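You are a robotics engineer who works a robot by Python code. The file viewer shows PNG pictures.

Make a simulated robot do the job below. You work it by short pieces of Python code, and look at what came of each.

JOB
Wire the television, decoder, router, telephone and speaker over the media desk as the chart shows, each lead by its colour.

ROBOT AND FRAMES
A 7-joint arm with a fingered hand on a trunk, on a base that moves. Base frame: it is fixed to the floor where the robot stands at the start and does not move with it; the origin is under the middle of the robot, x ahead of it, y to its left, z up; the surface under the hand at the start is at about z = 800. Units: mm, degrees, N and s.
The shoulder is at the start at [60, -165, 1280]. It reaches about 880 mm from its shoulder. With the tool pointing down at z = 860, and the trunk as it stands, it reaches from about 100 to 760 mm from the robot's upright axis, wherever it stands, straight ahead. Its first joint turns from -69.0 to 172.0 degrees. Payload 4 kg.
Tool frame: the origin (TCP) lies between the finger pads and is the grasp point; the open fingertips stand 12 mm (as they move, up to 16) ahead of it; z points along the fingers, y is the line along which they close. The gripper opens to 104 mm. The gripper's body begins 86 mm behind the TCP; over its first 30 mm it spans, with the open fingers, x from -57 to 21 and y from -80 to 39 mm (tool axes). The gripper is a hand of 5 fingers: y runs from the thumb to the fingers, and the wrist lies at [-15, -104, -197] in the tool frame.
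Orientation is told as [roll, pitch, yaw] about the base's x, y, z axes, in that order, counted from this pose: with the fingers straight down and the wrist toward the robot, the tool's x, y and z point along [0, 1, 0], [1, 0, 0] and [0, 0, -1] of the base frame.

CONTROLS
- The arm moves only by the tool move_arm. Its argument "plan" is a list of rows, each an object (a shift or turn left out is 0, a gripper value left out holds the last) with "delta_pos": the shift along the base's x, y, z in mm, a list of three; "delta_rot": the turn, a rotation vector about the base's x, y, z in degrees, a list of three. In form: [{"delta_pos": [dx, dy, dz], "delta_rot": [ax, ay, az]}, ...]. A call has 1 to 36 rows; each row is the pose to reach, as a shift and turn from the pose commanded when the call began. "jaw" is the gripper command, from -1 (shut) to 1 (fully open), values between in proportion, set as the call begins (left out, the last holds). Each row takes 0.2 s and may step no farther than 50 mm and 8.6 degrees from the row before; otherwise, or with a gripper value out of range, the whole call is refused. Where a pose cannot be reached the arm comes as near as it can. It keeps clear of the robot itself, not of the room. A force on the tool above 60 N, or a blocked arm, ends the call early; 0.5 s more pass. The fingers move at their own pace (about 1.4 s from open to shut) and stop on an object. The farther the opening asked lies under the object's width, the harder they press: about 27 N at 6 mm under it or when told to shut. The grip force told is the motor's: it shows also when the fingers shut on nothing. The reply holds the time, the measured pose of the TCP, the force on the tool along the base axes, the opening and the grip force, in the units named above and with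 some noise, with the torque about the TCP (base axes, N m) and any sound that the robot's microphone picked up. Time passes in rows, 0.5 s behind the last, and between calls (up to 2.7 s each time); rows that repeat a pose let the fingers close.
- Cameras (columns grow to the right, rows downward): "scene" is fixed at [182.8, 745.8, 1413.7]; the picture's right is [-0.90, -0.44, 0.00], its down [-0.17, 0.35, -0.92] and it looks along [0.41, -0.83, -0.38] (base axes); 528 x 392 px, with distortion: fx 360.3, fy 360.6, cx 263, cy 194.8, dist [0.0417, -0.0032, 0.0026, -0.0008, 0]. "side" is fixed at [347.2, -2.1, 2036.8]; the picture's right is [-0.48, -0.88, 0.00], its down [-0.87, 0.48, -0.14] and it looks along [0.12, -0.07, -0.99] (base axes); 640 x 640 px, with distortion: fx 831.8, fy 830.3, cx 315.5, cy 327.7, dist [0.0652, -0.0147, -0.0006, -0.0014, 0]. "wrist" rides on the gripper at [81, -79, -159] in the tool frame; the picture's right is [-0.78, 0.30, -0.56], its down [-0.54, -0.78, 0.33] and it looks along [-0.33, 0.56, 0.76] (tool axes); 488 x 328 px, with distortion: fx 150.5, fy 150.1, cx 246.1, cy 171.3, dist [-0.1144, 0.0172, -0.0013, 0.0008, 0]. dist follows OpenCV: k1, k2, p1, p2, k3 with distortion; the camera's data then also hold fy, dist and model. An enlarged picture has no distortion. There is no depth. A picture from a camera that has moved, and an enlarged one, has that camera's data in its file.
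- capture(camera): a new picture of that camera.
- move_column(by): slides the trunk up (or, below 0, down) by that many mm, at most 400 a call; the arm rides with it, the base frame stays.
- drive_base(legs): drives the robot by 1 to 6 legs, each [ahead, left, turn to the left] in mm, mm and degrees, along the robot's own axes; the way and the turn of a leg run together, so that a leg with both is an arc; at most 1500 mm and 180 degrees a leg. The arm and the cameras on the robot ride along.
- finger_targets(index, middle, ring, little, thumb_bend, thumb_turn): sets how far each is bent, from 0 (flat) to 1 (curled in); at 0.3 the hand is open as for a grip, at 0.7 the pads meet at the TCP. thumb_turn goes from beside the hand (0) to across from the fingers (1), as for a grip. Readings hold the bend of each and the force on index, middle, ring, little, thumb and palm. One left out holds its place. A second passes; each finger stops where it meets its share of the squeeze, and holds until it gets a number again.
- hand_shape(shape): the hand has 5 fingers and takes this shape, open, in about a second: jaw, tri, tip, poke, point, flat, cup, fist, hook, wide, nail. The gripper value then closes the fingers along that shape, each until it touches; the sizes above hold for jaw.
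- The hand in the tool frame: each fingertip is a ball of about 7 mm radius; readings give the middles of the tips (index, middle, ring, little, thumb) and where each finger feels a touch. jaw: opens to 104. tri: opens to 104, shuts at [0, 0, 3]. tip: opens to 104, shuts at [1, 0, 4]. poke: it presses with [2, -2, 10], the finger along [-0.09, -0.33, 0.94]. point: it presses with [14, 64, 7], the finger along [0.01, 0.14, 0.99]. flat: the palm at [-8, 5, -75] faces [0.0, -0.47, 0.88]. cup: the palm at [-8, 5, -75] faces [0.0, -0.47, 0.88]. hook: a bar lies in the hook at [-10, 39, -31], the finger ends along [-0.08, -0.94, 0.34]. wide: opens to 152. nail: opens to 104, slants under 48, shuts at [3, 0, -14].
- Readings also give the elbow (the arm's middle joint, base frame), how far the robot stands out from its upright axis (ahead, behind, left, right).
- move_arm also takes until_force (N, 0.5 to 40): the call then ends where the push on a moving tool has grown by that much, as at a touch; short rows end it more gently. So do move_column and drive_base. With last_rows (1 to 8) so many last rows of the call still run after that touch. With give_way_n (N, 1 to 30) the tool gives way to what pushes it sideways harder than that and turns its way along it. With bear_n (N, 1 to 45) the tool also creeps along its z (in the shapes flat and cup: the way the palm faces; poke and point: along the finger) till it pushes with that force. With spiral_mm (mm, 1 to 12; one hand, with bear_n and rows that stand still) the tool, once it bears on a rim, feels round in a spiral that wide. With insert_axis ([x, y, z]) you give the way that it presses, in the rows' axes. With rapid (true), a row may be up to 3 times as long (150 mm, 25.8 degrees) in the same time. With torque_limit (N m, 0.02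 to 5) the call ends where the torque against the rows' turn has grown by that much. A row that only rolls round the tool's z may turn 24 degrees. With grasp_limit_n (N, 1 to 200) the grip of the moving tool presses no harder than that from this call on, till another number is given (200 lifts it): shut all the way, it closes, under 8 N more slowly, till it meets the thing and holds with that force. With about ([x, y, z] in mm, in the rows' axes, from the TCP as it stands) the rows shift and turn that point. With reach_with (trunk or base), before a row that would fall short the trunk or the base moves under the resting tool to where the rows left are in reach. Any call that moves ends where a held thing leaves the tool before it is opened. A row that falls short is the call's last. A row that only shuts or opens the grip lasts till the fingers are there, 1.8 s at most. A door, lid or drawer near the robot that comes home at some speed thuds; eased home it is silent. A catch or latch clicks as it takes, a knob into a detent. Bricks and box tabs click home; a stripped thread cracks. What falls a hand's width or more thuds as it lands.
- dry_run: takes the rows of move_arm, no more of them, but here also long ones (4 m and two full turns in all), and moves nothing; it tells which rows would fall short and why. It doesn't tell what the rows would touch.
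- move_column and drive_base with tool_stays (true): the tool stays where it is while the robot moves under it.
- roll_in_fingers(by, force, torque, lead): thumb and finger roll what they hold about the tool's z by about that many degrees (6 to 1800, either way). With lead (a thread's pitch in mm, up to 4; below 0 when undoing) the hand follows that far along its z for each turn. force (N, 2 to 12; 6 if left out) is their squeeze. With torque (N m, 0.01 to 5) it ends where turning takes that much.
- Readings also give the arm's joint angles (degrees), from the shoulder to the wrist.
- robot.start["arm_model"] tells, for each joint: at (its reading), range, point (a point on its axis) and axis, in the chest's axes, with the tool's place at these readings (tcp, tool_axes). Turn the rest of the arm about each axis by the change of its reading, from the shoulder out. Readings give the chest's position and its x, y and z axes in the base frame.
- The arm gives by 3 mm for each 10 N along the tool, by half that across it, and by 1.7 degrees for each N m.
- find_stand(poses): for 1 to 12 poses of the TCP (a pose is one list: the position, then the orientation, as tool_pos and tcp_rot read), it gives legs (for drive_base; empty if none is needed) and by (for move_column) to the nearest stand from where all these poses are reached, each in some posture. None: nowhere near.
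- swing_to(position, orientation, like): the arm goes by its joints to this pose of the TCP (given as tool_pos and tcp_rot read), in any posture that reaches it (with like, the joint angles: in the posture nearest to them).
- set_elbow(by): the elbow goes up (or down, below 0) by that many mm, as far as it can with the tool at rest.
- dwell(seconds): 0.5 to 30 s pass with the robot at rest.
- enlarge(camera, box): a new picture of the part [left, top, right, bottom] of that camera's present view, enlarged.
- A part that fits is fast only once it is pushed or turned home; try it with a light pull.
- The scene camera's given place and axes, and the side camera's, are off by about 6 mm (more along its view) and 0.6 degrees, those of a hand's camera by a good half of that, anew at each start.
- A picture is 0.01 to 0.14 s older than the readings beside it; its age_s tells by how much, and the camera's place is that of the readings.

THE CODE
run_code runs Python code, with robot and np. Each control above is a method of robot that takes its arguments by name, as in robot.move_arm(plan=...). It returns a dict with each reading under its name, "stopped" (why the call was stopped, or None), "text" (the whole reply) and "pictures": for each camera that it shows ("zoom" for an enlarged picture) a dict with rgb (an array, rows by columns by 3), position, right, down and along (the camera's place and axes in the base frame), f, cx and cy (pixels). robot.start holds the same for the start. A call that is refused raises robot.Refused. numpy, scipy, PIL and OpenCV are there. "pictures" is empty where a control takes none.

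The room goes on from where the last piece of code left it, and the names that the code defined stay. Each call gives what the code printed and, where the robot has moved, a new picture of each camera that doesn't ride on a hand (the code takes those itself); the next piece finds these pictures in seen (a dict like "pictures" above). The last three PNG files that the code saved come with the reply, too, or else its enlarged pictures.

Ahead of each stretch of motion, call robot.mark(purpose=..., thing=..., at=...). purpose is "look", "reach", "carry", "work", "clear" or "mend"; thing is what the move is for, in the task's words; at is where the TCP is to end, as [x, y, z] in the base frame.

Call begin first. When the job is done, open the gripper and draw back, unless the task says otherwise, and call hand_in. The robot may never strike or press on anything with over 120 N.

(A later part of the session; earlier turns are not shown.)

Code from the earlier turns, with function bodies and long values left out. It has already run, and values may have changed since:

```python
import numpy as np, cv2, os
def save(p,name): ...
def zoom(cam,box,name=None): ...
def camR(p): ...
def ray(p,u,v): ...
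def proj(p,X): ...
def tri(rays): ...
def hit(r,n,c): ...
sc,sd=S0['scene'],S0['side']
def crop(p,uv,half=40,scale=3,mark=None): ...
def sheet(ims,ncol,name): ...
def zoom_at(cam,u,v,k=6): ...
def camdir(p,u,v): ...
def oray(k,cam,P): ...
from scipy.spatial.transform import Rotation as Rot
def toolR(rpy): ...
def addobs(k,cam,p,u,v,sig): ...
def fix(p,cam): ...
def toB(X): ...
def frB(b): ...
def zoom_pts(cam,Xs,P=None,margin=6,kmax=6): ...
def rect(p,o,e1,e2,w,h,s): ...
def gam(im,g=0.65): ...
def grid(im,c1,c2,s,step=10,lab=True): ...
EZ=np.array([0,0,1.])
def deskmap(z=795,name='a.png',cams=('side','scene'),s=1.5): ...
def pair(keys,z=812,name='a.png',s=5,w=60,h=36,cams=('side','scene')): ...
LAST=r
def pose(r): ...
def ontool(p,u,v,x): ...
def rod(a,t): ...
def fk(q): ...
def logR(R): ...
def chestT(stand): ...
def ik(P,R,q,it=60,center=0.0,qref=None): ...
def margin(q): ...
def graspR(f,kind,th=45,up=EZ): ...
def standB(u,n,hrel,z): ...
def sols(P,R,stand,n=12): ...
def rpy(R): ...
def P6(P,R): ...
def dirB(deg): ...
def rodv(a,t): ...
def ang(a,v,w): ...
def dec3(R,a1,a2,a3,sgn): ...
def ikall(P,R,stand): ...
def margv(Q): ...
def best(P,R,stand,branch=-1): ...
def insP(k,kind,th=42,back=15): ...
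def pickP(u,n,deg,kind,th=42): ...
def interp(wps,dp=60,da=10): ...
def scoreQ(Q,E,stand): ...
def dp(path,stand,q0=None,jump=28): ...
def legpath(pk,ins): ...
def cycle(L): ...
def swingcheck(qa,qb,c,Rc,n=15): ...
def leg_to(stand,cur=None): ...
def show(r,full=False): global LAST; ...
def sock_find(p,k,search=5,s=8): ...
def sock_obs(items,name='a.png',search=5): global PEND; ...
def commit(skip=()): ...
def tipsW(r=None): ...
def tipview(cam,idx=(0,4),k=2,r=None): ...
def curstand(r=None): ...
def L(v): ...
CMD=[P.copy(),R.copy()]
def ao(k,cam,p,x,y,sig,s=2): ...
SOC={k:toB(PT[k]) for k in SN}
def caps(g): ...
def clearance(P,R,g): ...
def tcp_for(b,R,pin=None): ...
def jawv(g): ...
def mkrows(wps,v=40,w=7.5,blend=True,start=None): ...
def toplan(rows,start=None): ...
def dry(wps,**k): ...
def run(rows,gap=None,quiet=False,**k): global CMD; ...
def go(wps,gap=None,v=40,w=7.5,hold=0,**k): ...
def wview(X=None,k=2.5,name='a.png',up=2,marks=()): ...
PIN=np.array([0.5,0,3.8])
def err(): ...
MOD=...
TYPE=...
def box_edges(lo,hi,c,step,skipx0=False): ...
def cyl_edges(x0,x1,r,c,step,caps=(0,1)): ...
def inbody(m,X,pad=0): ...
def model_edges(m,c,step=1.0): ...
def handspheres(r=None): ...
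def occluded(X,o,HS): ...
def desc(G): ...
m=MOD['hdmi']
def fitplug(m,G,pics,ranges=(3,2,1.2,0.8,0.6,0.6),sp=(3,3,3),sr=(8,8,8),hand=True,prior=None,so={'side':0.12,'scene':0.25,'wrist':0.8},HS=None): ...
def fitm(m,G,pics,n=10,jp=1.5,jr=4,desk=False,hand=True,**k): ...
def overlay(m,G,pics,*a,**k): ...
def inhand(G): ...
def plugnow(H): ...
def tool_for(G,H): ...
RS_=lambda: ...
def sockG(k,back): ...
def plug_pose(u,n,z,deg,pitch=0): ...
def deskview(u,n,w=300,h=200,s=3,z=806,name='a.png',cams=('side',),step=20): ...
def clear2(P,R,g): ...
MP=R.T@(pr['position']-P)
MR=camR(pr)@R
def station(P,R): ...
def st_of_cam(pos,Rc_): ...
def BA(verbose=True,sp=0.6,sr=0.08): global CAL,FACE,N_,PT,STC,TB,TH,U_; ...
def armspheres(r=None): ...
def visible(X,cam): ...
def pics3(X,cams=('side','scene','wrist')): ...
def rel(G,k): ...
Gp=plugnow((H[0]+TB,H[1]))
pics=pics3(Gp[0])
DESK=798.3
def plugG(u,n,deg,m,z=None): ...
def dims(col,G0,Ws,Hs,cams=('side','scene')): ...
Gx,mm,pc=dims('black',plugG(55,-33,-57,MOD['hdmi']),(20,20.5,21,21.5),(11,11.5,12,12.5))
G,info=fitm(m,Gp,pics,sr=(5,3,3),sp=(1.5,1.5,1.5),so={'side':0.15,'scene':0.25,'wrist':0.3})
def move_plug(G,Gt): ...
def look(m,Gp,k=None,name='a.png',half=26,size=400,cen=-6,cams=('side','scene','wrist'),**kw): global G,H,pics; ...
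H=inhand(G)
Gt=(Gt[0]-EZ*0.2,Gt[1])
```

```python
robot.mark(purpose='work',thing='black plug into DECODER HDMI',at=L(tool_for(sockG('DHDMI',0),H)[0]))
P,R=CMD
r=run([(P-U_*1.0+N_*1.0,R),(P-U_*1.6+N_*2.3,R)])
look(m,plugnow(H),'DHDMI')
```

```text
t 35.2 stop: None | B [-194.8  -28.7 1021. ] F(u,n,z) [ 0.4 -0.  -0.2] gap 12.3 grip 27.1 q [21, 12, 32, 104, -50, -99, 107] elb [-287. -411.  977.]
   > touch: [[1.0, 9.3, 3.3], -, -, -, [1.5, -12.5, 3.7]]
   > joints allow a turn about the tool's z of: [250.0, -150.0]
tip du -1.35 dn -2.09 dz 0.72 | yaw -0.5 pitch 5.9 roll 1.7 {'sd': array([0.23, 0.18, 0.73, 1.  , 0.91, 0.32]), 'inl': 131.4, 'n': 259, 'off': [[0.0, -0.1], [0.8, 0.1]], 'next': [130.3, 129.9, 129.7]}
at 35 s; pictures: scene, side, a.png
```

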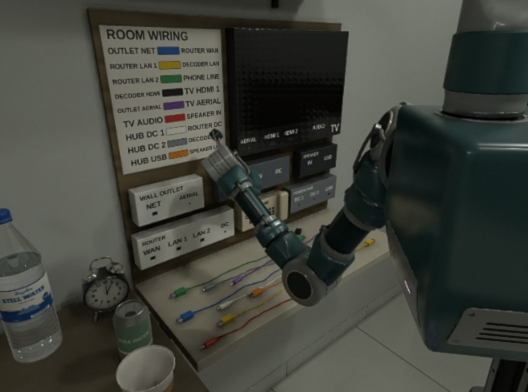

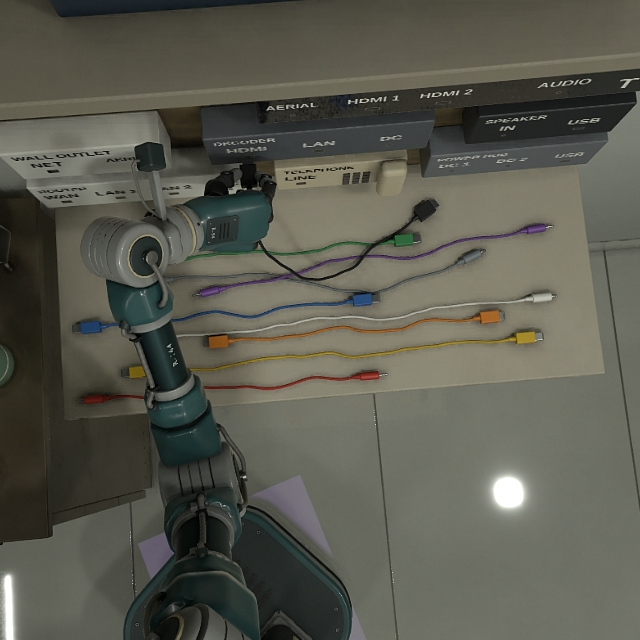

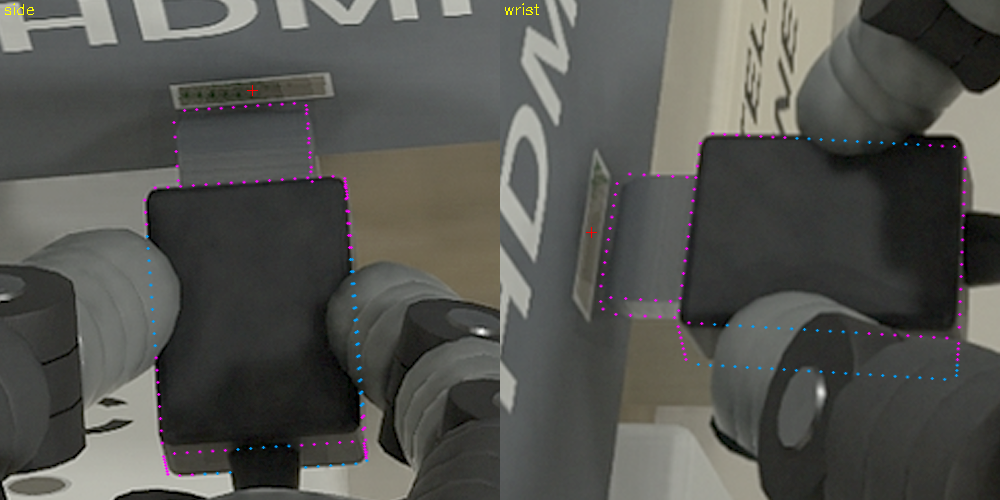

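```python
def campose():
    pw=robot.capture(camera='wrist')['pictures']['wrist']; R=camR(pw).T@MR; return np.array(pw['position'])-R@MP,R,pw
print('cmd',toB(CMD[0]),'read',toB(pose(LAST)[0]),'cam',toB(campose()[0]))
for i in range(2):
    r=robot.dwell(seconds=0.5); LAST=r; print('read',toB(pose(r)[0]),'cam',toB(campose()[0]),r['tcp_rot'],r['chest position'])
H=(H[0],H[1])
G0=(G[0],RS_()); look(m,G0,'DHDMI',sr=(2,0.7,1))
sock_obs([('DHDMI','wrist'),('DHDMI','side')],name='c.png',search=4)
```

```text
cmd [-194.6   -28.75 1021.74] read [-194.8   -28.67 1021.  ] cam [-194.2   -30.03 1020.47]
read [-194.84  -28.58 1021.1 ] cam [-194.14  -29.92 1020.56] [42.7, 1.9, -127.2] [106.1, 313.4, 1281.7]
read [-194.84  -28.58 1021.1 ] cam [-194.13  -29.92 1020.57] [42.7, 1.9, -127.2] [106.1, 313.4, 1281.7]
tip du 0.25 dn -1.52 dz 0.07 | yaw -0.6 pitch 0.2 roll 0.7 {'sd': array([0.31, 0.19, 0.72, 1.18, 0.61, 0.43]), 'inl': 67.4, 'n': 241, 'off': [[0.0, -0.0], [0.2, 0.1]], 'next': [67.3, 67.2, 67.0]}
DHDMI wrist du 0.88 dz -1.88 nc 0.38
DHDMI side du 0.00 dz 0.12 nc 0.47
at 37 s; pictures: scene, side, a.png, c.png
```

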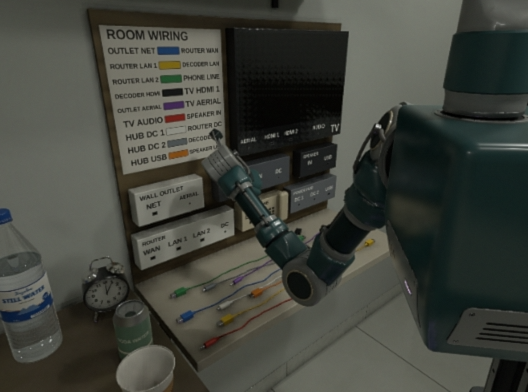

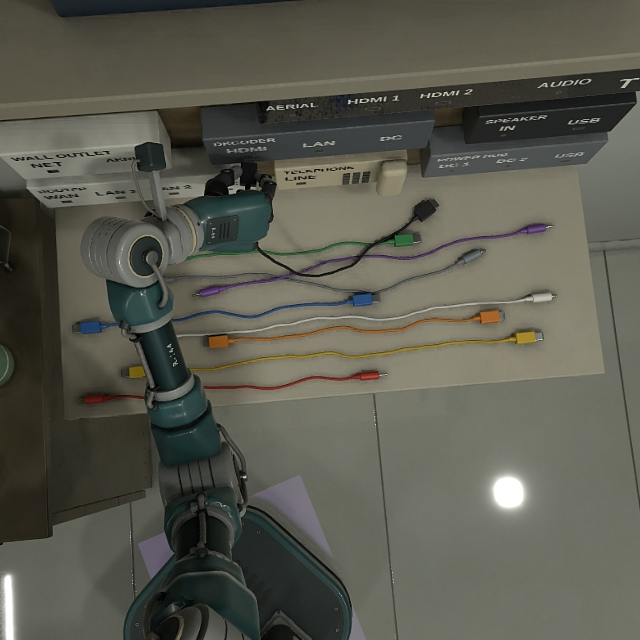

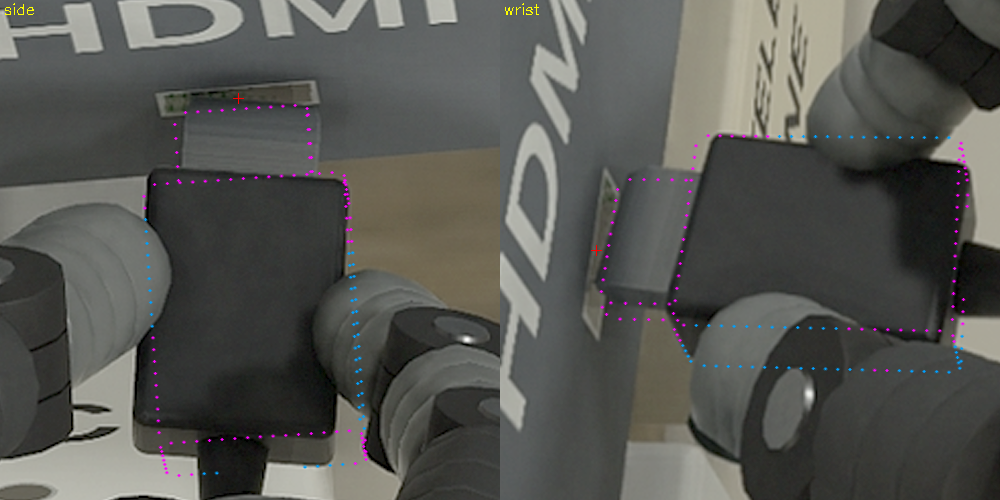

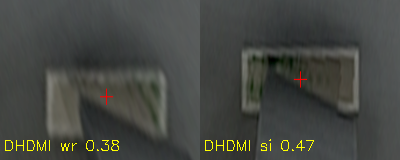

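```python
print(LAST['text'])
G0=(G[0]+U_*0.3,rod(EZ,np.radians(-7))@RS_()); look(m,G0,'DHDMI',sr=(6,6,4),n=16)
print('tips in plug frame',(tipsW()[[0,4]]-G[0])@G[1])
```

```text
time: 36.4
tool_pos: [682.6, -87.7, 1021.1]
tcp_rot: [42.7, 1.9, -127.2]
contact_force: [0.6, 0.9, -0.6]
mean force: [0.14, 0.47, 0.14]
ft_torque: [-0.02, 0.03, 0.0]
finger_gap: 12.0
finger_force: 27.6
shape: tip
bend: [0.65, 1.0, 1.0, 1.0, 0.63, 1.0]
finger forces: [25.2, 0.0, 0.0, 0.0, 25.2, 0.1]
fingertips: [[1.3, 11.7, 4.1], [-8.1, -1.9, -59.3], [-25.7, -4.2, -65.6], [-36.8, -5.7, -71.3], [2.8, -16.4, 3.2]]
touch: [[0.3, 8.8, 4.1], -, -, -, [3.1, -12.5, 3.5]]
joint angles: [20.6, 12.5, 32.4, 104.5, -50.1, -98.8, 106.6]
elbow: [367.1, 152.1, 978.8]
trunk travel left (down, up): [-776.0, 134.0]
robot x, y, heading: [102.2, 315.6, 20.4]
stands out: [468.0, 240.0, 240.0, 600.0]
chest position: [106.1, 313.4, 1281.7]
chest axes: [[0.938, 0.3467, -0.0018], [-0.3467, 0.938, 0.003], [0.0027, -0.0022, 1.0]]
tip du 1.69 dn -1.14 dz 0.78 | yaw -7.7 pitch 1.7 roll 3.9 {'sd': array([0.25, 0.17, 0.64, 0.98, 0.72, 0.29]), 'inl': 146.9, 'n': 244, 'off': [[-0.0, -0.1], [0.8, -0.0]], 'next': [146.9, 146.8, 146.6]}
tips in plug frame [[-15.93 -11.9    6.3 ]
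 [-12.55  16.04   6.92]]
at 37 s; pictures: a.png
```

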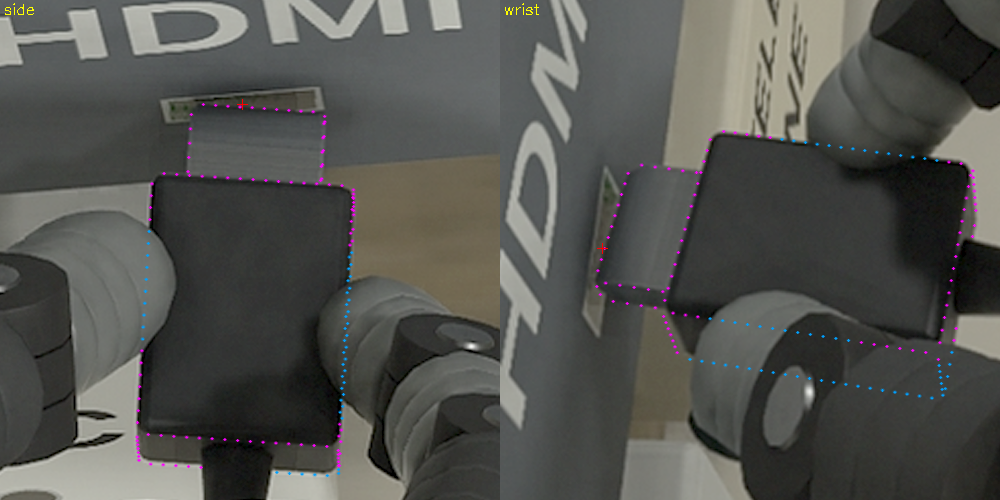

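```python
def pose(r):  # the wrist camera's data give the tool pose with less noise than tool_pos
    return np.array(r['tool_pos'],float),toolR(r['tcp_rot'])
Hb=H
Gt=sockG('DHDMI',m['l']+1.8); 
Gm=(G[0],G[1]@rod(np.array([0,1.,0]),np.radians(0.7)))
r=go([move_plug(Gm,Gt)],v=3,w=2.5,hold=1); print(r['fingertips'][0],r['fingertips'][4])
look(m,plugnow(H),'DHDMI',sr=(2,1.5,3)); print(H[0]-Hb[0],np.degrees(logR(Hb[1].T@H[1])))
```

```text
(off by [-0.58 -1.13  0.04] 0.5 deg)
t 38.3 stop: None | B [-193.7  -30.6 1021.6] F(u,n,z) [-0.1 -0.   0. ] gap 12.3 grip 27.5 q [17, 13, 32, 107, -47, -96, 101] elb [-268. -419.  972.]
   > touch: [[0.7, 8.5, 4.6], -, -, -, [2.3, -11.7, 3.6]]
   > joints allow a turn about the tool's z of: [260.0, -140.0]
[1.5, 13.0, 4.3] [1.7, -16.8, 3.2]
tip du -1.68 dn -2.54 dz -0.01 | yaw 2.5 pitch -0.2 roll 0.6 {'sd': array([0.28, 0.17, 0.67, 0.83, 0.73, 0.3 ]), 'inl': 128.9, 'n': 254, 'off': [[0.0, -0.1], [0.6, 0.4]], 'next': [128.9, 128.7, 128.6]}
[-0.05 -1.08  0.76] [0.56 0.82 2.7 ]
at 38 s; pictures: scene, side, a.png
```

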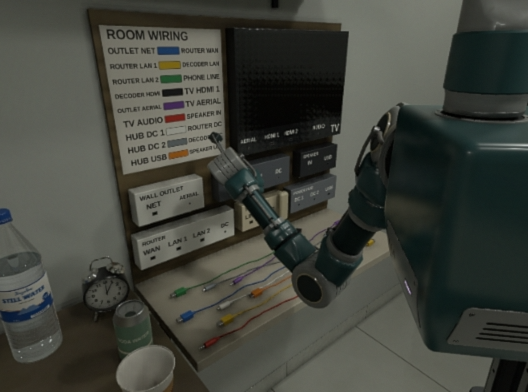

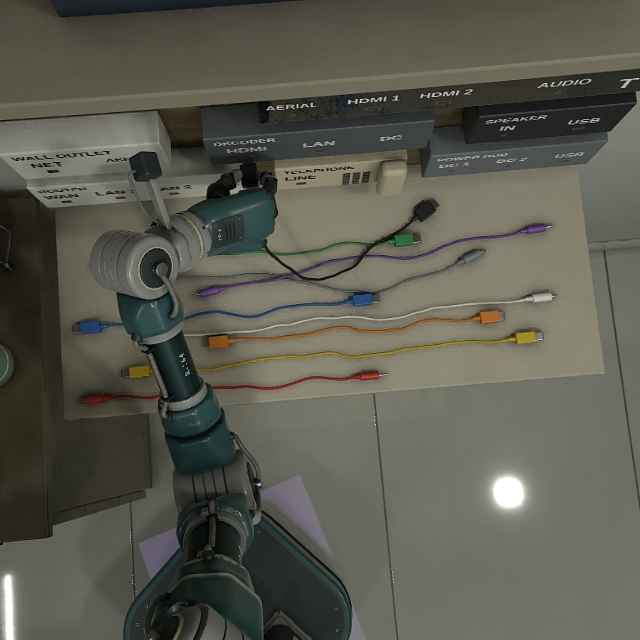

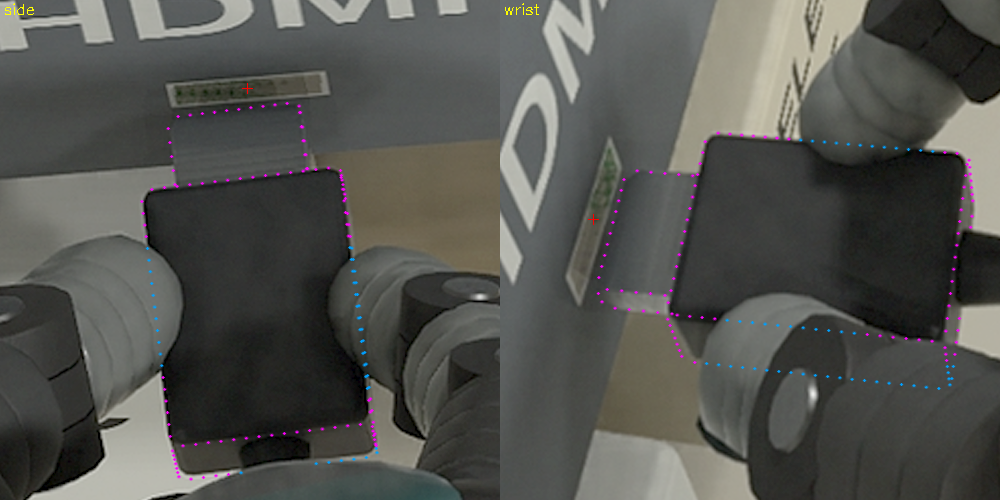

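```python
Gt=sockG('DHDMI',m['l']+1.3); P1,R1=move_plug(G,(Gt[0]-U_*0.3,rod(EZ,np.radians(0.7))@Gt[1]))
rows=mkrows([(P1,R1)],v=1.2,w=1.2)+[(P1+N_*0.9*i,R1) for i in range(1,9)]
r=run(rows,until_force=4); print(r['fingertips'][0],r['fingertips'][4],r['ft_torque'])
look(m,plugnow(H),'DHDMI',sr=(3,3,3))
```

```text
(resynced, off by 4.2 mm 0.5 deg)
t 41.0 stop: stopped in row 10: the force on the tool changed by as much as was asked; the commanded pose now lies on the row's line, as far along as the tool got | B [-190.7  -24.1 1023.4] F(u,n,z) [-1.9 -4.1  1.2] gap 12.2 grip 26.9 q [18, 14, 32, 105, -48, -96, 102] elb [-268. -415.  976.]
   > touch: [[0.9, 8.6, 4.2], -, -, -, [-1.5, -11.7, 3.0]]
   > joints allow a turn about the tool's z of: [260.0, -140.0]
   > stopped in row 10: the force on the tool changed by as much as was asked; the commanded pose now lies on the row's line, as far along as the tool got
[1.5, 13.0, 4.3] [-2.1, -15.1, 2.5] [0.04, -0.03, 0.0]
tip du -0.42 dn 6.29 dz 2.62 | yaw 4.0 pitch -1.5 roll 0.3 {'sd': array([0.36, 0.25, 0.79, 1.47, 1.61, 0.5 ]), 'inl': 49.0, 'n': 273, 'off': [[-0.0, -0.0], [0.0, -0.1]], 'next': [42.5, 41.2, 41.0]}
at 41 s; pictures: scene, side, a.png
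```

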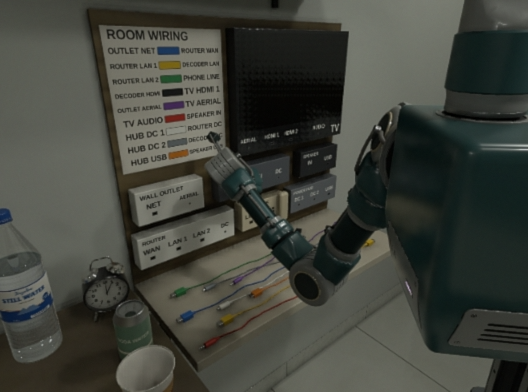

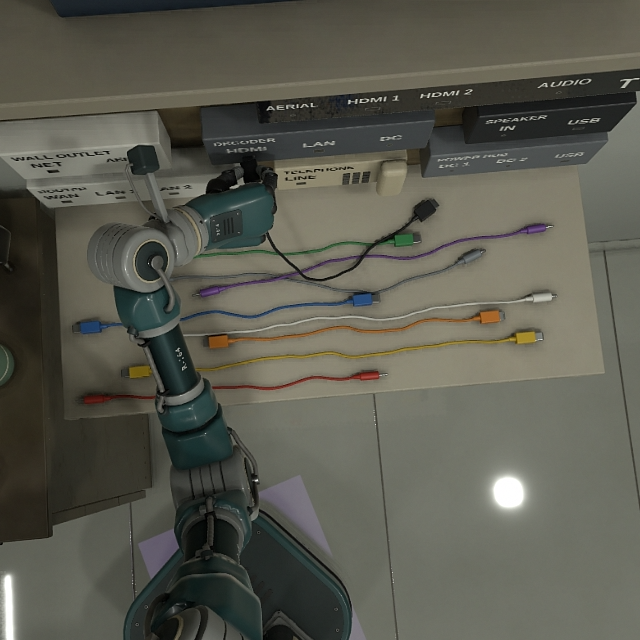

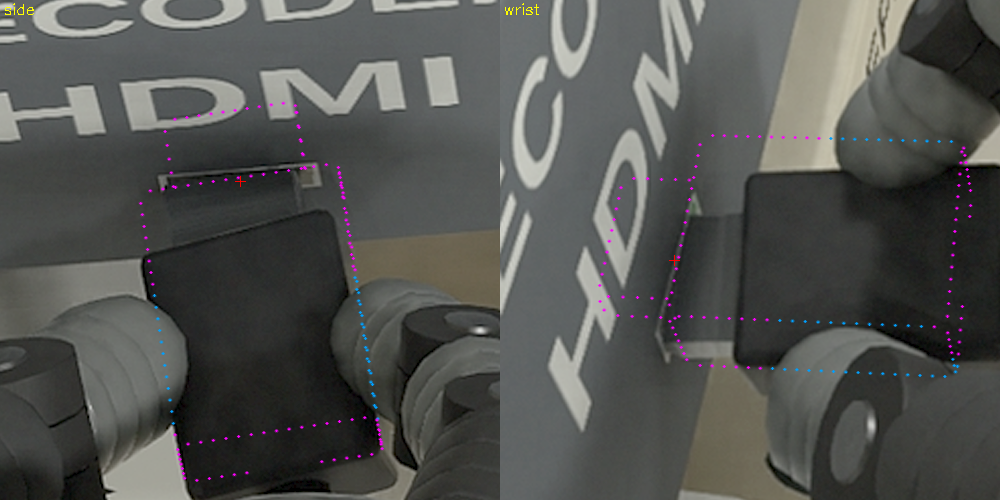

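```python
_occ=occluded
def occluded(X,o,HS): return _occ(X,o,HS)|((X@N_-FACE>-0.4)&(X[:,2]>866))
def visible(X,cam):
    P={'side':sd,'scene':sc}[cam]; C,rr,cm=armspheres(); return not _occ(X[None],np.array(P['position']),(np.vstack([C,cm]),np.r_[rr,22]))[0]
Rg=rod(EZ,np.radians(9))@RS_(); G0=(PT['DHDMI']-U_*1+N_*3-Rg[:,0]*9,Rg)
look(m,G0,'DHDMI',sr=(3,3,4),n=16)
print('tips in plug frame',(tipsW()[[0,4]]-G[0])@G[1])
```

```text
tip du -2.23 dn 1.87 dz -0.74 | yaw 9.0 pitch 0.9 roll -1.3 {'sd': array([0.29, 0.18, 0.69, 1.21, 0.91, 0.38]), 'inl': 93.3, 'n': 196, 'off': [[0.0, -0.1], [0.8, 0.5]], 'next': [89.0, 86.2, 85.9]}
tips in plug frame [[-17.1  -14.55   9.64]
 [-12.98  13.47   7.72]]
at 41 s; pictures: a.png
```

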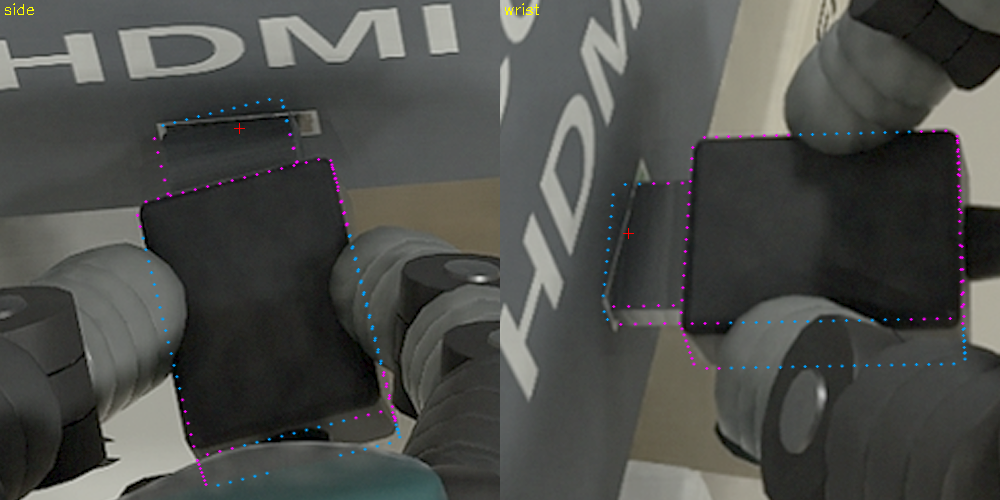

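```python
def about(C,dR,sh=np.zeros(3)): return C+dR@(CMD[0]-C)+sh,dR@CMD[1]
C=G[0]+G[1][:,0]*(9-13)
P1,R1=about(C,rod(N_,np.radians(1.5))@rod(EZ,np.radians(-8)),-EZ*0.5)
r=run(mkrows([(P1,R1)],v=1.2,w=2.7),until_force=8); print(r['fingertips'][0],r['fingertips'][4],r['ft_torque'])
G0=(PT['DHDMI']+N_*(2.5-9),RS_()); look(m,G0,'DHDMI',sr=(4,4,4),n=16)
print('tips in plug frame',(tipsW()[[0,4]]-G[0])@G[1])
```

```text
(off by [-3.03 -0.24 -1.17] 0.2 deg)
t 42.4 stop: None | B [-195.3  -24.6 1021.7] F(u,n,z) [-3.4 -1.  -0.1] gap 12.3 grip 27.3 q [22, 13, 31, 101, -54, -100, 107] elb [-292. -403.  984.]
   > touch: [[0.5, 8.2, 3.3], -, -, -, [2.3, -11.6, 3.8]]
   > joints allow a turn about the tool's z of: [250.0, -150.0]
[1.3, 11.9, 3.9] [1.6, -17.2, 3.6] [0.03, 0.03, 0.06]
tip du 0.25 dn 2.58 dz -0.74 | yaw -6.8 pitch -0.9 roll 3.4 {'sd': array([0.28, 0.19, 0.66, 1.05, 0.83, 0.35]), 'inl': 107.6, 'n': 205, 'off': [[-0.0, -0.0], [0.3, 0.2]], 'next': [107.6, 107.6, 107.5]}
tips in plug frame [[-16.62 -12.82   7.95]
 [-12.34  15.91   6.1 ]]
at 42 s; pictures: scene, side, a.png
```

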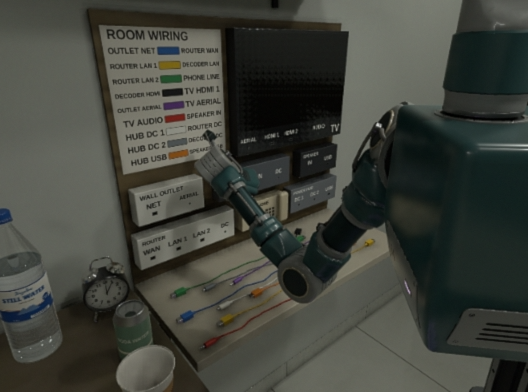

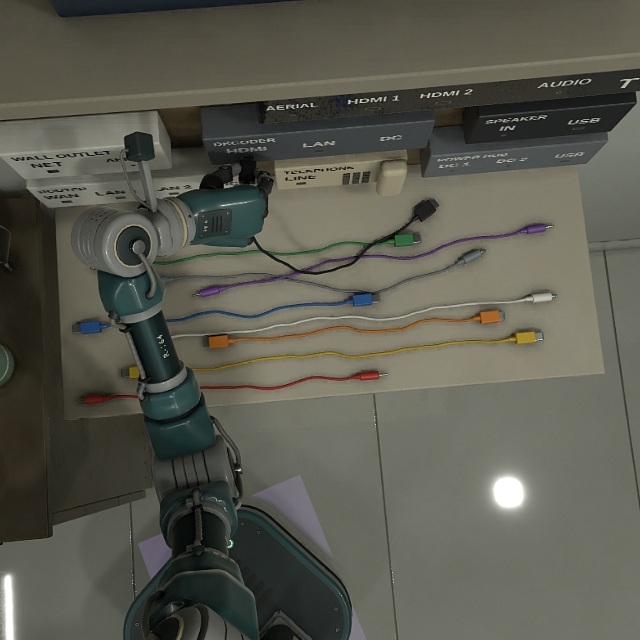

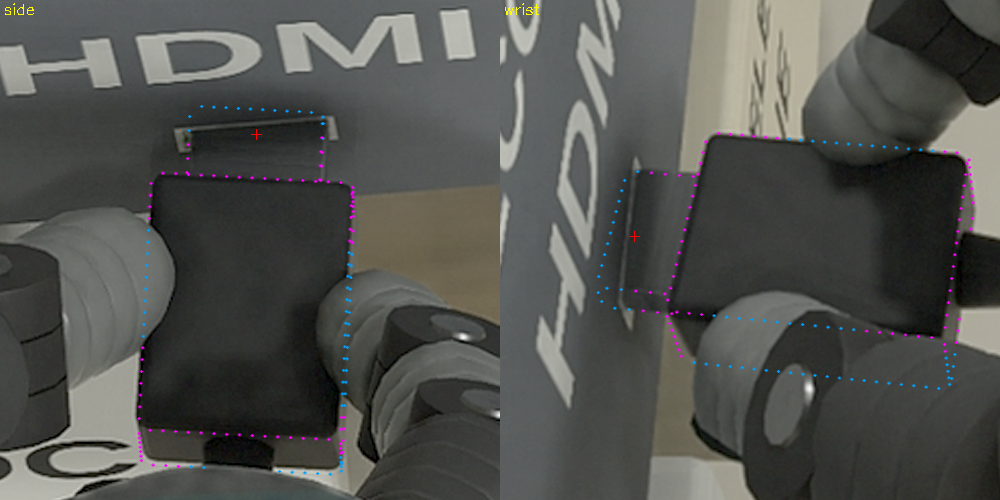

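```python
P,R=CMD; Rn=rod(EZ,np.radians(2))@R
rows=[(P+N_*0.9*i,Rot.from_rotvec(logR(Rn@R.T)*min(i/4,1)).as_matrix()@R) for i in range(1,13)]
r=run(rows,until_force=12); print(r['fingertips'][0],r['fingertips'][4],r['ft_torque'])
G0=(PT['DHDMI']-N_*3,RS_()); look(m,G0,'DHDMI',sr=(4,4,4),sp=(3,1.5,1.2),n=16,jp=2)
```

```text
(resynced, off by 7.9 mm 0.5 deg)
t 45.5 stop: stopped in row 12: the force on the tool changed by as much as was asked; the commanded pose now lies on the row's line, as far along as the tool got | B [-194.4  -21.1 1021.6] F(u,n,z) [-1.1 -6.3  0.8] gap 12.3 grip 27.0 q [22, 13, 31, 101, -53, -98, 106] elb [-290. -401.  983.]
   > touch: [[0.6, 9.0, 2.2], -, -, -, [0.8, -12.5, 3.7]]
   > joints allow a turn about the tool's z of: [250.0, -150.0]
   > stopped in row 12: the force on the tool changed by as much as was asked; the commanded pose now lies on the row's line, as far along as the tool got
[1.2, 13.1, 3.0] [-0.2, -17.7, 3.3] [0.02, 0.0, -0.01]
tip du -0.32 dn 4.74 dz -1.16 | yaw -4.3 pitch -1.4 roll 3.1 {'sd': array([0.35, 0.18, 0.69, 1.05, 0.92, 0.38]), 'inl': 85.0, 'n': 188, 'off': [[0.0, -0.0], [0.2, 0.4]], 'next': [84.7, 84.4, 65.9]}
at 45 s; pictures: scene, side, a.png
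```

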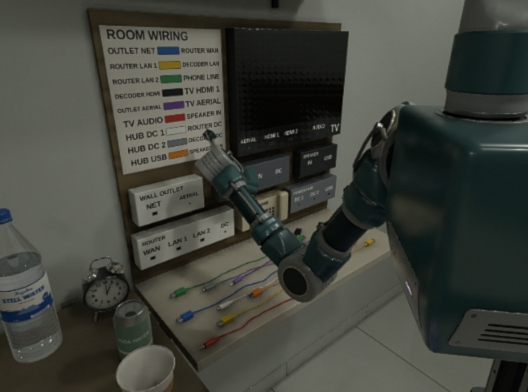

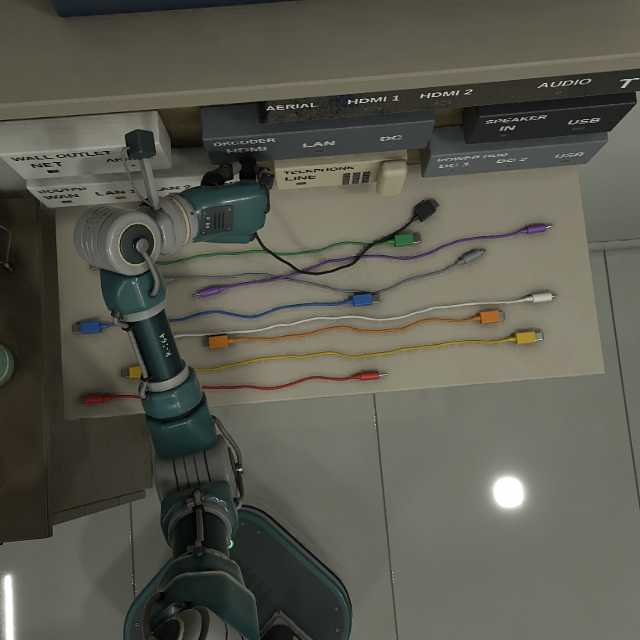

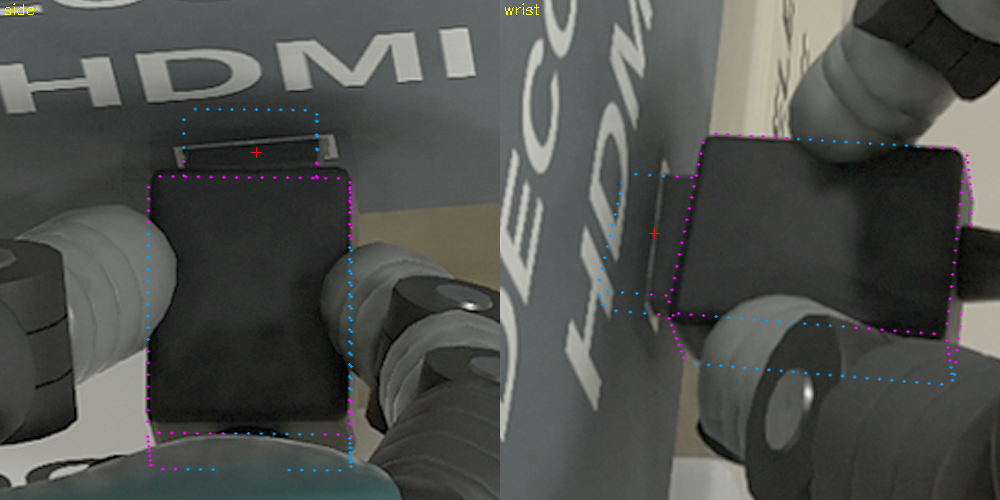

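```python
P,R=CMD; Rn=rod(EZ,np.radians(1.5))@R
rows=[(P+N_*1.1*i+U_*0.8*min(i/4,1),Rot.from_rotvec(logR(Rn@R.T)*min(i/4,1)).as_matrix()@R) for i in range(1,15)]
r=run(rows,until_force=16); print(r['fingertips'][0],r['fingertips'][4],r['ft_torque'])
G0=(PT['DHDMI']-N_*1,RS_()); look(m,G0,'DHDMI',sr=(4,4,4),sp=(3,1.5,1.2),n=16,jp=1.5)
```

```text
(off by [-0.58 -6.23  2.8 ] 0.5 deg)
t 48.6 stop: None | B [-194.2  -11.9 1024.4] F(u,n,z) [ -3.5 -17.8   3.8] gap 12.1 grip 27.1 q [23, 14, 32, 99, -51, -97, 105] elb [-288. -400.  985.]
   > touch: [[0.3, 10.4, 3.9], -, -, -, [-6.1, -10.7, 1.4]]
   > joints allow a turn about the tool's z of: [250.0, -150.0]
   > heard: snap
[1.2, 13.1, 3.0] [-7.7, -14.6, 1.7] [0.17, -0.03, -0.04]
tip du -0.95 dn 7.63 dz -0.77 | yaw 1.3 pitch 1.5 roll 1.5 {'sd': array([0.52, 0.31, 0.77, 1.59, 1.82, 0.81]), 'inl': 52.1, 'n': 114, 'off': [[0.0, -0.0], [-0.0, 0.4]], 'next': [52.0, 51.4, 51.4]}
at 49 s; pictures: scene, side, a.png
```

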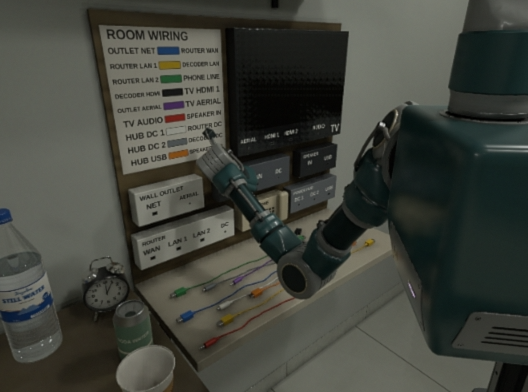

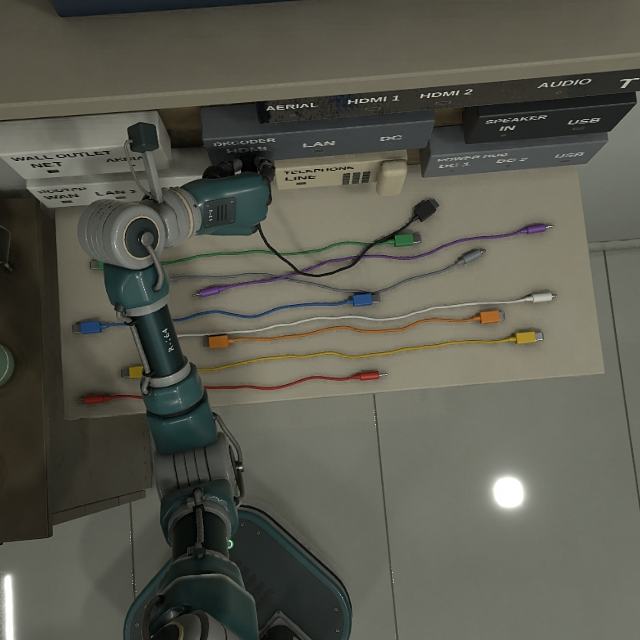

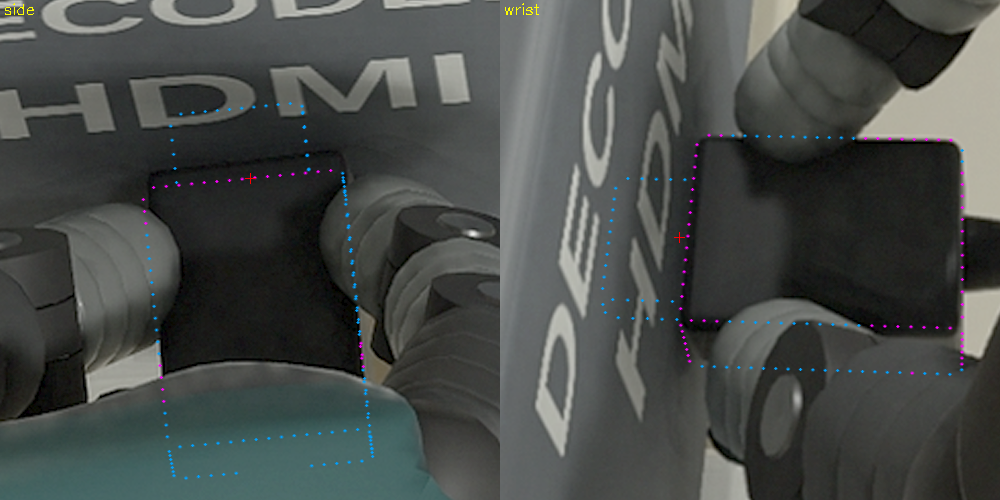

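```python
robot.mark(purpose='work',thing='black plug in DECODER HDMI, light pull',at=L(CMD[0]-N_*12))
P,R=CMD
r=run([(P-N_*2.2*i,R) for i in range(1,5)]); print(r['fingertips'][0],r['fingertips'][4])
P,R=CMD
r=run([(P-N_*0.8*i,R) for i in range(1,10)],until_force=3.5); print(r['fingertips'][0],r['fingertips'][4])
look(m,sockG('DHDMI',0),'DHDMI',sr=(2,2,2),sp=(1,1,0.5))
```

```text
(off by [0.14 1.68 2.6 ] 0.6 deg)
t 49.7 stop: None | B [-193.5  -12.8 1024.2] F(u,n,z) [-2.7 -5.3  4. ] gap 12.1 grip 26.8 q [23, 14, 32, 100, -51, -97, 105] elb [-289. -398.  986.]
   > touch: [[-0.2, 9.3, 3.6], -, -, -, [-3.9, -10.9, 3.6]]
   > joints allow a turn about the tool's z of: [250.0, -150.0]
[1.2, 13.1, 3.0] [-4.6, -15.6, 1.6]
   (resynced, off by 8.0 mm 0.9 deg)
t 51.2 stop: stopped in row 5: the force on the tool changed by as much as was asked; the commanded pose now lies on the row's line, as far along as the tool got | B [-192.8  -14.  1023.9] F(u,n,z) [-0.2  0.   1.8] gap 12.1 grip 26.9 q [22, 13, 32, 101, -51, -96, 105] elb [-289. -402.  983.]
   > touch: [[-0.2, 8.8, 3.7], -, -, -, [-3.4, -11.3, 3.0]]
   > joints allow a turn about the tool's z of: [250.0, -150.0]
   > stopped in row 5: the force on the tool changed by as much as was asked; the commanded pose now lies on the row's line, as far along as the tool got
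[1.2, 13.1, 3.0] [-4.6, -15.6, 1.6]
tip du -0.37 dn 8.78 dz 0.18 | yaw 0.5 pitch 1.6 roll 0.5 {'sd': array([0.32, 0.26, 0.44, 1.29, 0.9 , 0.51]), 'inl': 60.1, 'n': 141, 'off': [[-0.0, 0.0], [-0.2, -0.1]], 'next': [59.5, 55.9, 50.6]}
at 51 s; pictures: scene, side, a.png
```

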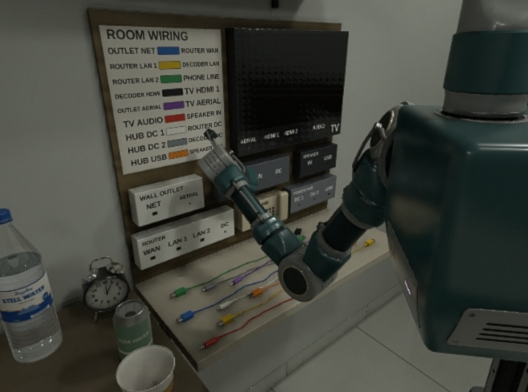

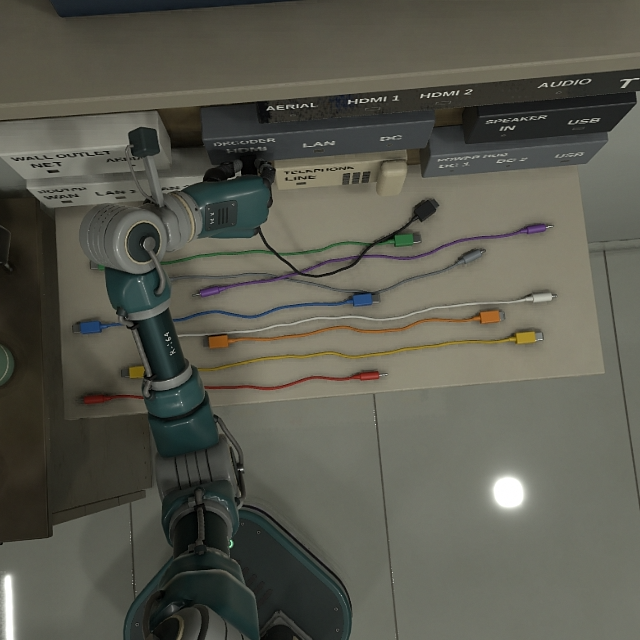

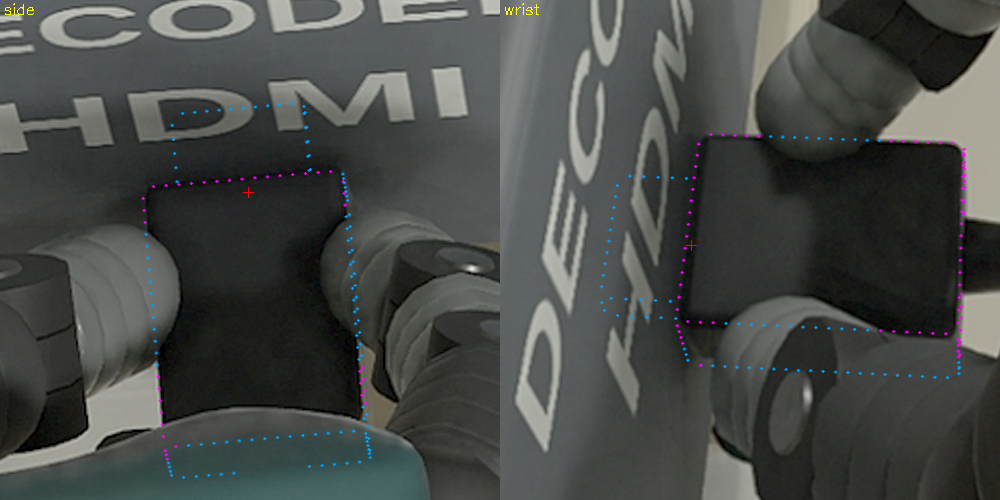

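```python
P,R=CMD
r=run([(P-N_*0.9*i,R) for i in range(1,10)],until_force=3.5); print(r['fingertips'][0],r['fingertips'][4])
look(m,sockG('DHDMI',0),'DHDMI',sr=(2,2,2),sp=(1,1,0.5))
deskview(20,-80,300,160,name='b.png')
```

```text
(resynced, off by 7.9 mm 0.1 deg)
t 52.3 stop: stopped in row 3: the force on the tool changed by as much as was asked; the commanded pose now lies on the row's line, as far along as the tool got | B [-193.   -14.2 1023.7] F(u,n,z) [-1.1  1.2  3.2] gap 11.6 grip 26.9 q [22, 13, 32, 101, -51, -96, 105] elb [-288. -403.  985.]
   > touch: [[0.5, 8.9, 3.9], -, -, -, [-4.0, -10.9, 3.3]]
   > joints allow a turn about the tool's z of: [250.0, -150.0]
   > stopped in row 3: the force on the tool changed by as much as was asked; the commanded pose now lies on the row's line, as far along as the tool got
[1.2, 13.1, 3.0] [-4.6, -15.6, 1.6]
tip du -0.45 dn 8.68 dz 0.07 | yaw 0.4 pitch 2.2 roll 1.1 {'sd': array([0.3 , 0.24, 0.44, 1.21, 0.83, 0.47]), 'inl': 66.9, 'n': 152, 'off': [[0.0, 0.0], [-0.2, 0.3]], 'next': [65.6, 61.8, 60.7]}
at 52 s; pictures: scene, side, a.png, b.png
```

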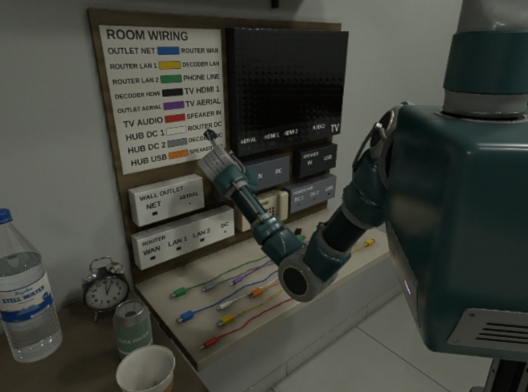

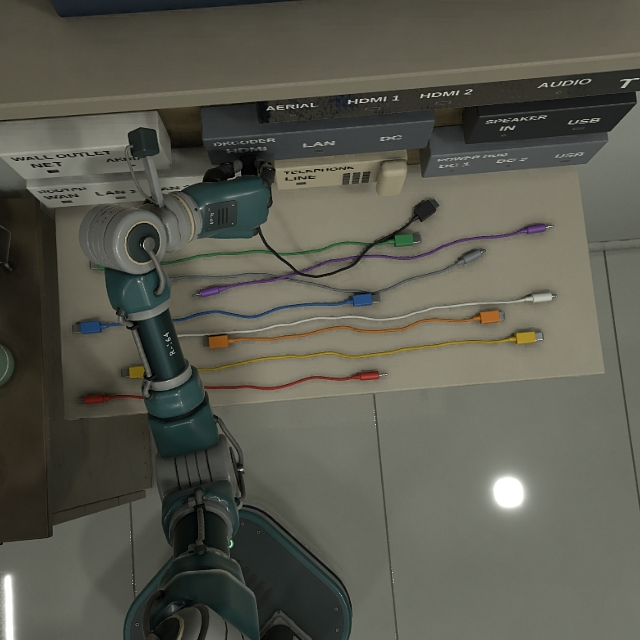

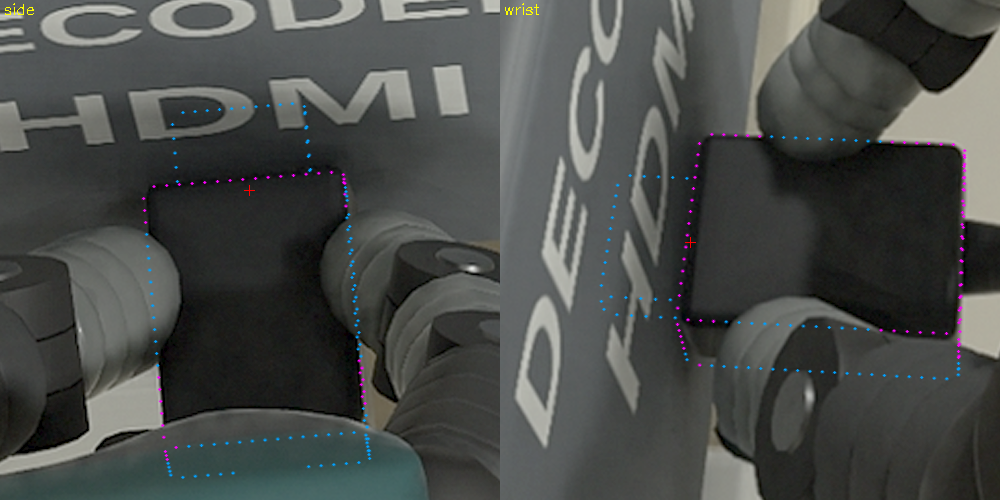

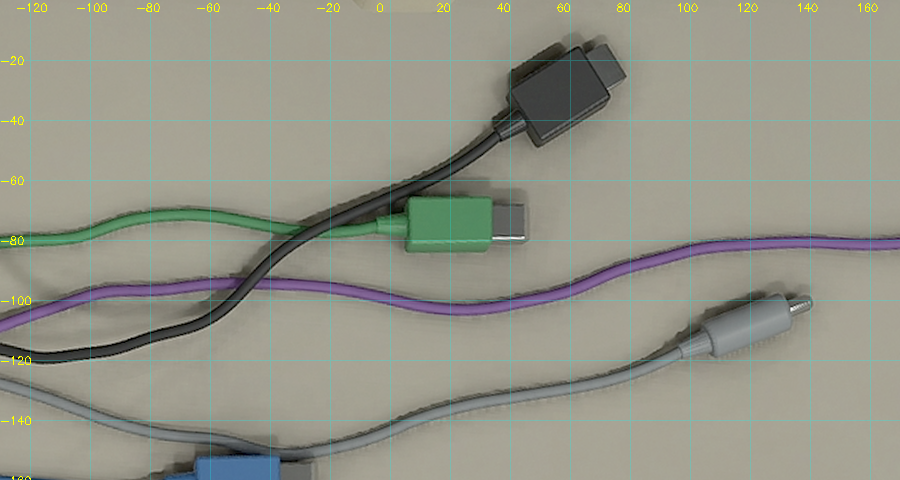

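```python
PLUGGED={'DHDMI':'black'}
def obst(X):
    """distance of board-frame points to the board's things"""
    d=np.hypot(np.maximum(-X[:,1],0),np.maximum(863-X[:,2],0))
    q=np.abs(X-[-3,0,914])-[17-8,22-8,48-8]; d=np.minimum(d,np.linalg.norm(np.maximum(q,0),axis=1)-8)
    q=np.abs(X-[-52,0,900])-[22,5,25]; d=np.minimum(d,np.linalg.norm(np.maximum(q,0),axis=1))
    for k in PLUGGED:
        q=np.abs(X-(SOC[k]-[0,22,0]))-[10,24,6.5]; d=np.minimum(d,np.linalg.norm(np.maximum(q,0),axis=1))
    for c,rr,top in(((-593,-218),36,938),((-592,-50),55,975),((-742,-66),48,1130),((-622,-348),50,920)):
        d=np.minimum(d,np.hypot(np.maximum(np.hypot(X[:,0]-c[0],X[:,1]-c[1])-rr,0),np.maximum(X[:,2]-top,0)))
    return d
def clr(P,R,g):
    C=caps(g); X=toB(P+C[:,:3]@R.T); d=obst(X)-C[:,3]; i=d.argmin(); low=X[:,2]-C[:,3]-DESK; low[12:18]=99; low[66:72]=99
    return round(float(d[i]),1),int(i//6),round(float(low.min()),1)
def pathclr(wps,g=36,**k): return [clr(P,R,g)[0] for P,R in mkrows(wps,**k)]
mh=MOD['hdmi']; pc=pics3(frB([56,-32,804]),('side','scene')); GR,info=fitm(mh,plugG(56,-32,-58,mh),pc,desk=True,hand=False); print(desc(GR),info)
def pickpose(Gd,kind,th,behind=16,dyaw=0,side=0,roll=0,h=11.0):
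    f=Gd[1][:,0].copy(); f[2]=0; f/=np.linalg.norm(f); f=rod(EZ,np.radians(dyaw))@f; R=graspR(f,kind,th)
    R=rod(f,np.radians(roll)*(1 if kind=='A' else -1))@R   # roll > 0: index lower
    C=Gd[0]-Gd[1][:,0]*behind; y=R[:,1].copy(); y[2]=0; C=C+y*side; C[2]=DESK+h; return C-R@PIN,R
for th in(36,40,44):
    print(th,[(dy,sdd,clr(*pickpose(GR,'B',th,dyaw=dy,side=sdd),32)[:2]) for dy in(0,4,8) for sdd in(0,-3)])
PK=pickpose(GR,'B',38,dyaw=4,side=-2.5); f=GR[1][:,0]
HV=(PK[0]-f*22-PK[1][:,1]*14+EZ*26,PK[1])
Ra=CMD[1]; rv=logR(HV[1]@Ra.T); print(np.degrees(np.linalg.norm(rv)))
def sl(t): return Rot.from_rotvec(rv*t).as_matrix()@Ra
W=[(CMD[0]-N_*30+EZ*30,Ra),(frB([-150,-130,1075]),sl(0.25)),(frB([-30,-140,1000]),sl(0.7)),(frB([25,-95,885]),sl(1)),HV]
print(pathclr(W)); dry(W+[PK])
```

```text
centre [ 56.2 -31.7 803.8] front [ 68.  -24.3 803.9] dir -57.9 pitch 0.2 roll 0.0 {'sd': array([0.18, 0.16, 0.3 , 0.56, 0.63, 0.38]), 'inl': 108.8, 'n': 186, 'off': [[0.0, -0.0]], 'next': [108.7, 108.7, 108.7]}
36 [(0, 0, (-1.3, 5)), (0, -3, (1.3, 5)), (4, 0, (1.2, 5)), (4, -3, (3.8, 5)), (8, 0, (4.0, 5)), (8, -3, (6.5, 5))]
40 [(0, 0, (-2.6, 5)), (0, -3, (0.2, 5)), (4, 0, (-0.6, 5)), (4, -3, (2.3, 5)), (8, 0, (1.8, 5)), (8, -3, (4.5, 5))]
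44 [(0, 0, (-3.9, 5)), (0, -3, (-0.9, 5)), (4, 0, (-1.2, 5)), (4, -3, (1.7, 5)), (8, 0, (0.6, 5)), (8, -3, (3.5, 5))]
151.35460928064686
[10.1, 22.0, 27.5, 40.0, 56.0, 73.6, 86.7, 92.3, 98.5, 106.8, 106.1, 105.5, 105.2, 104.7, 103.1, 95.6, 83.5, 70.9, 62.6, 55.7, 49.1, 42.0, 29.4, 19.1, 14.3]
26 rows: every row is in reach
at 52 s; pictures: scene, side, 325_zoom.png
```

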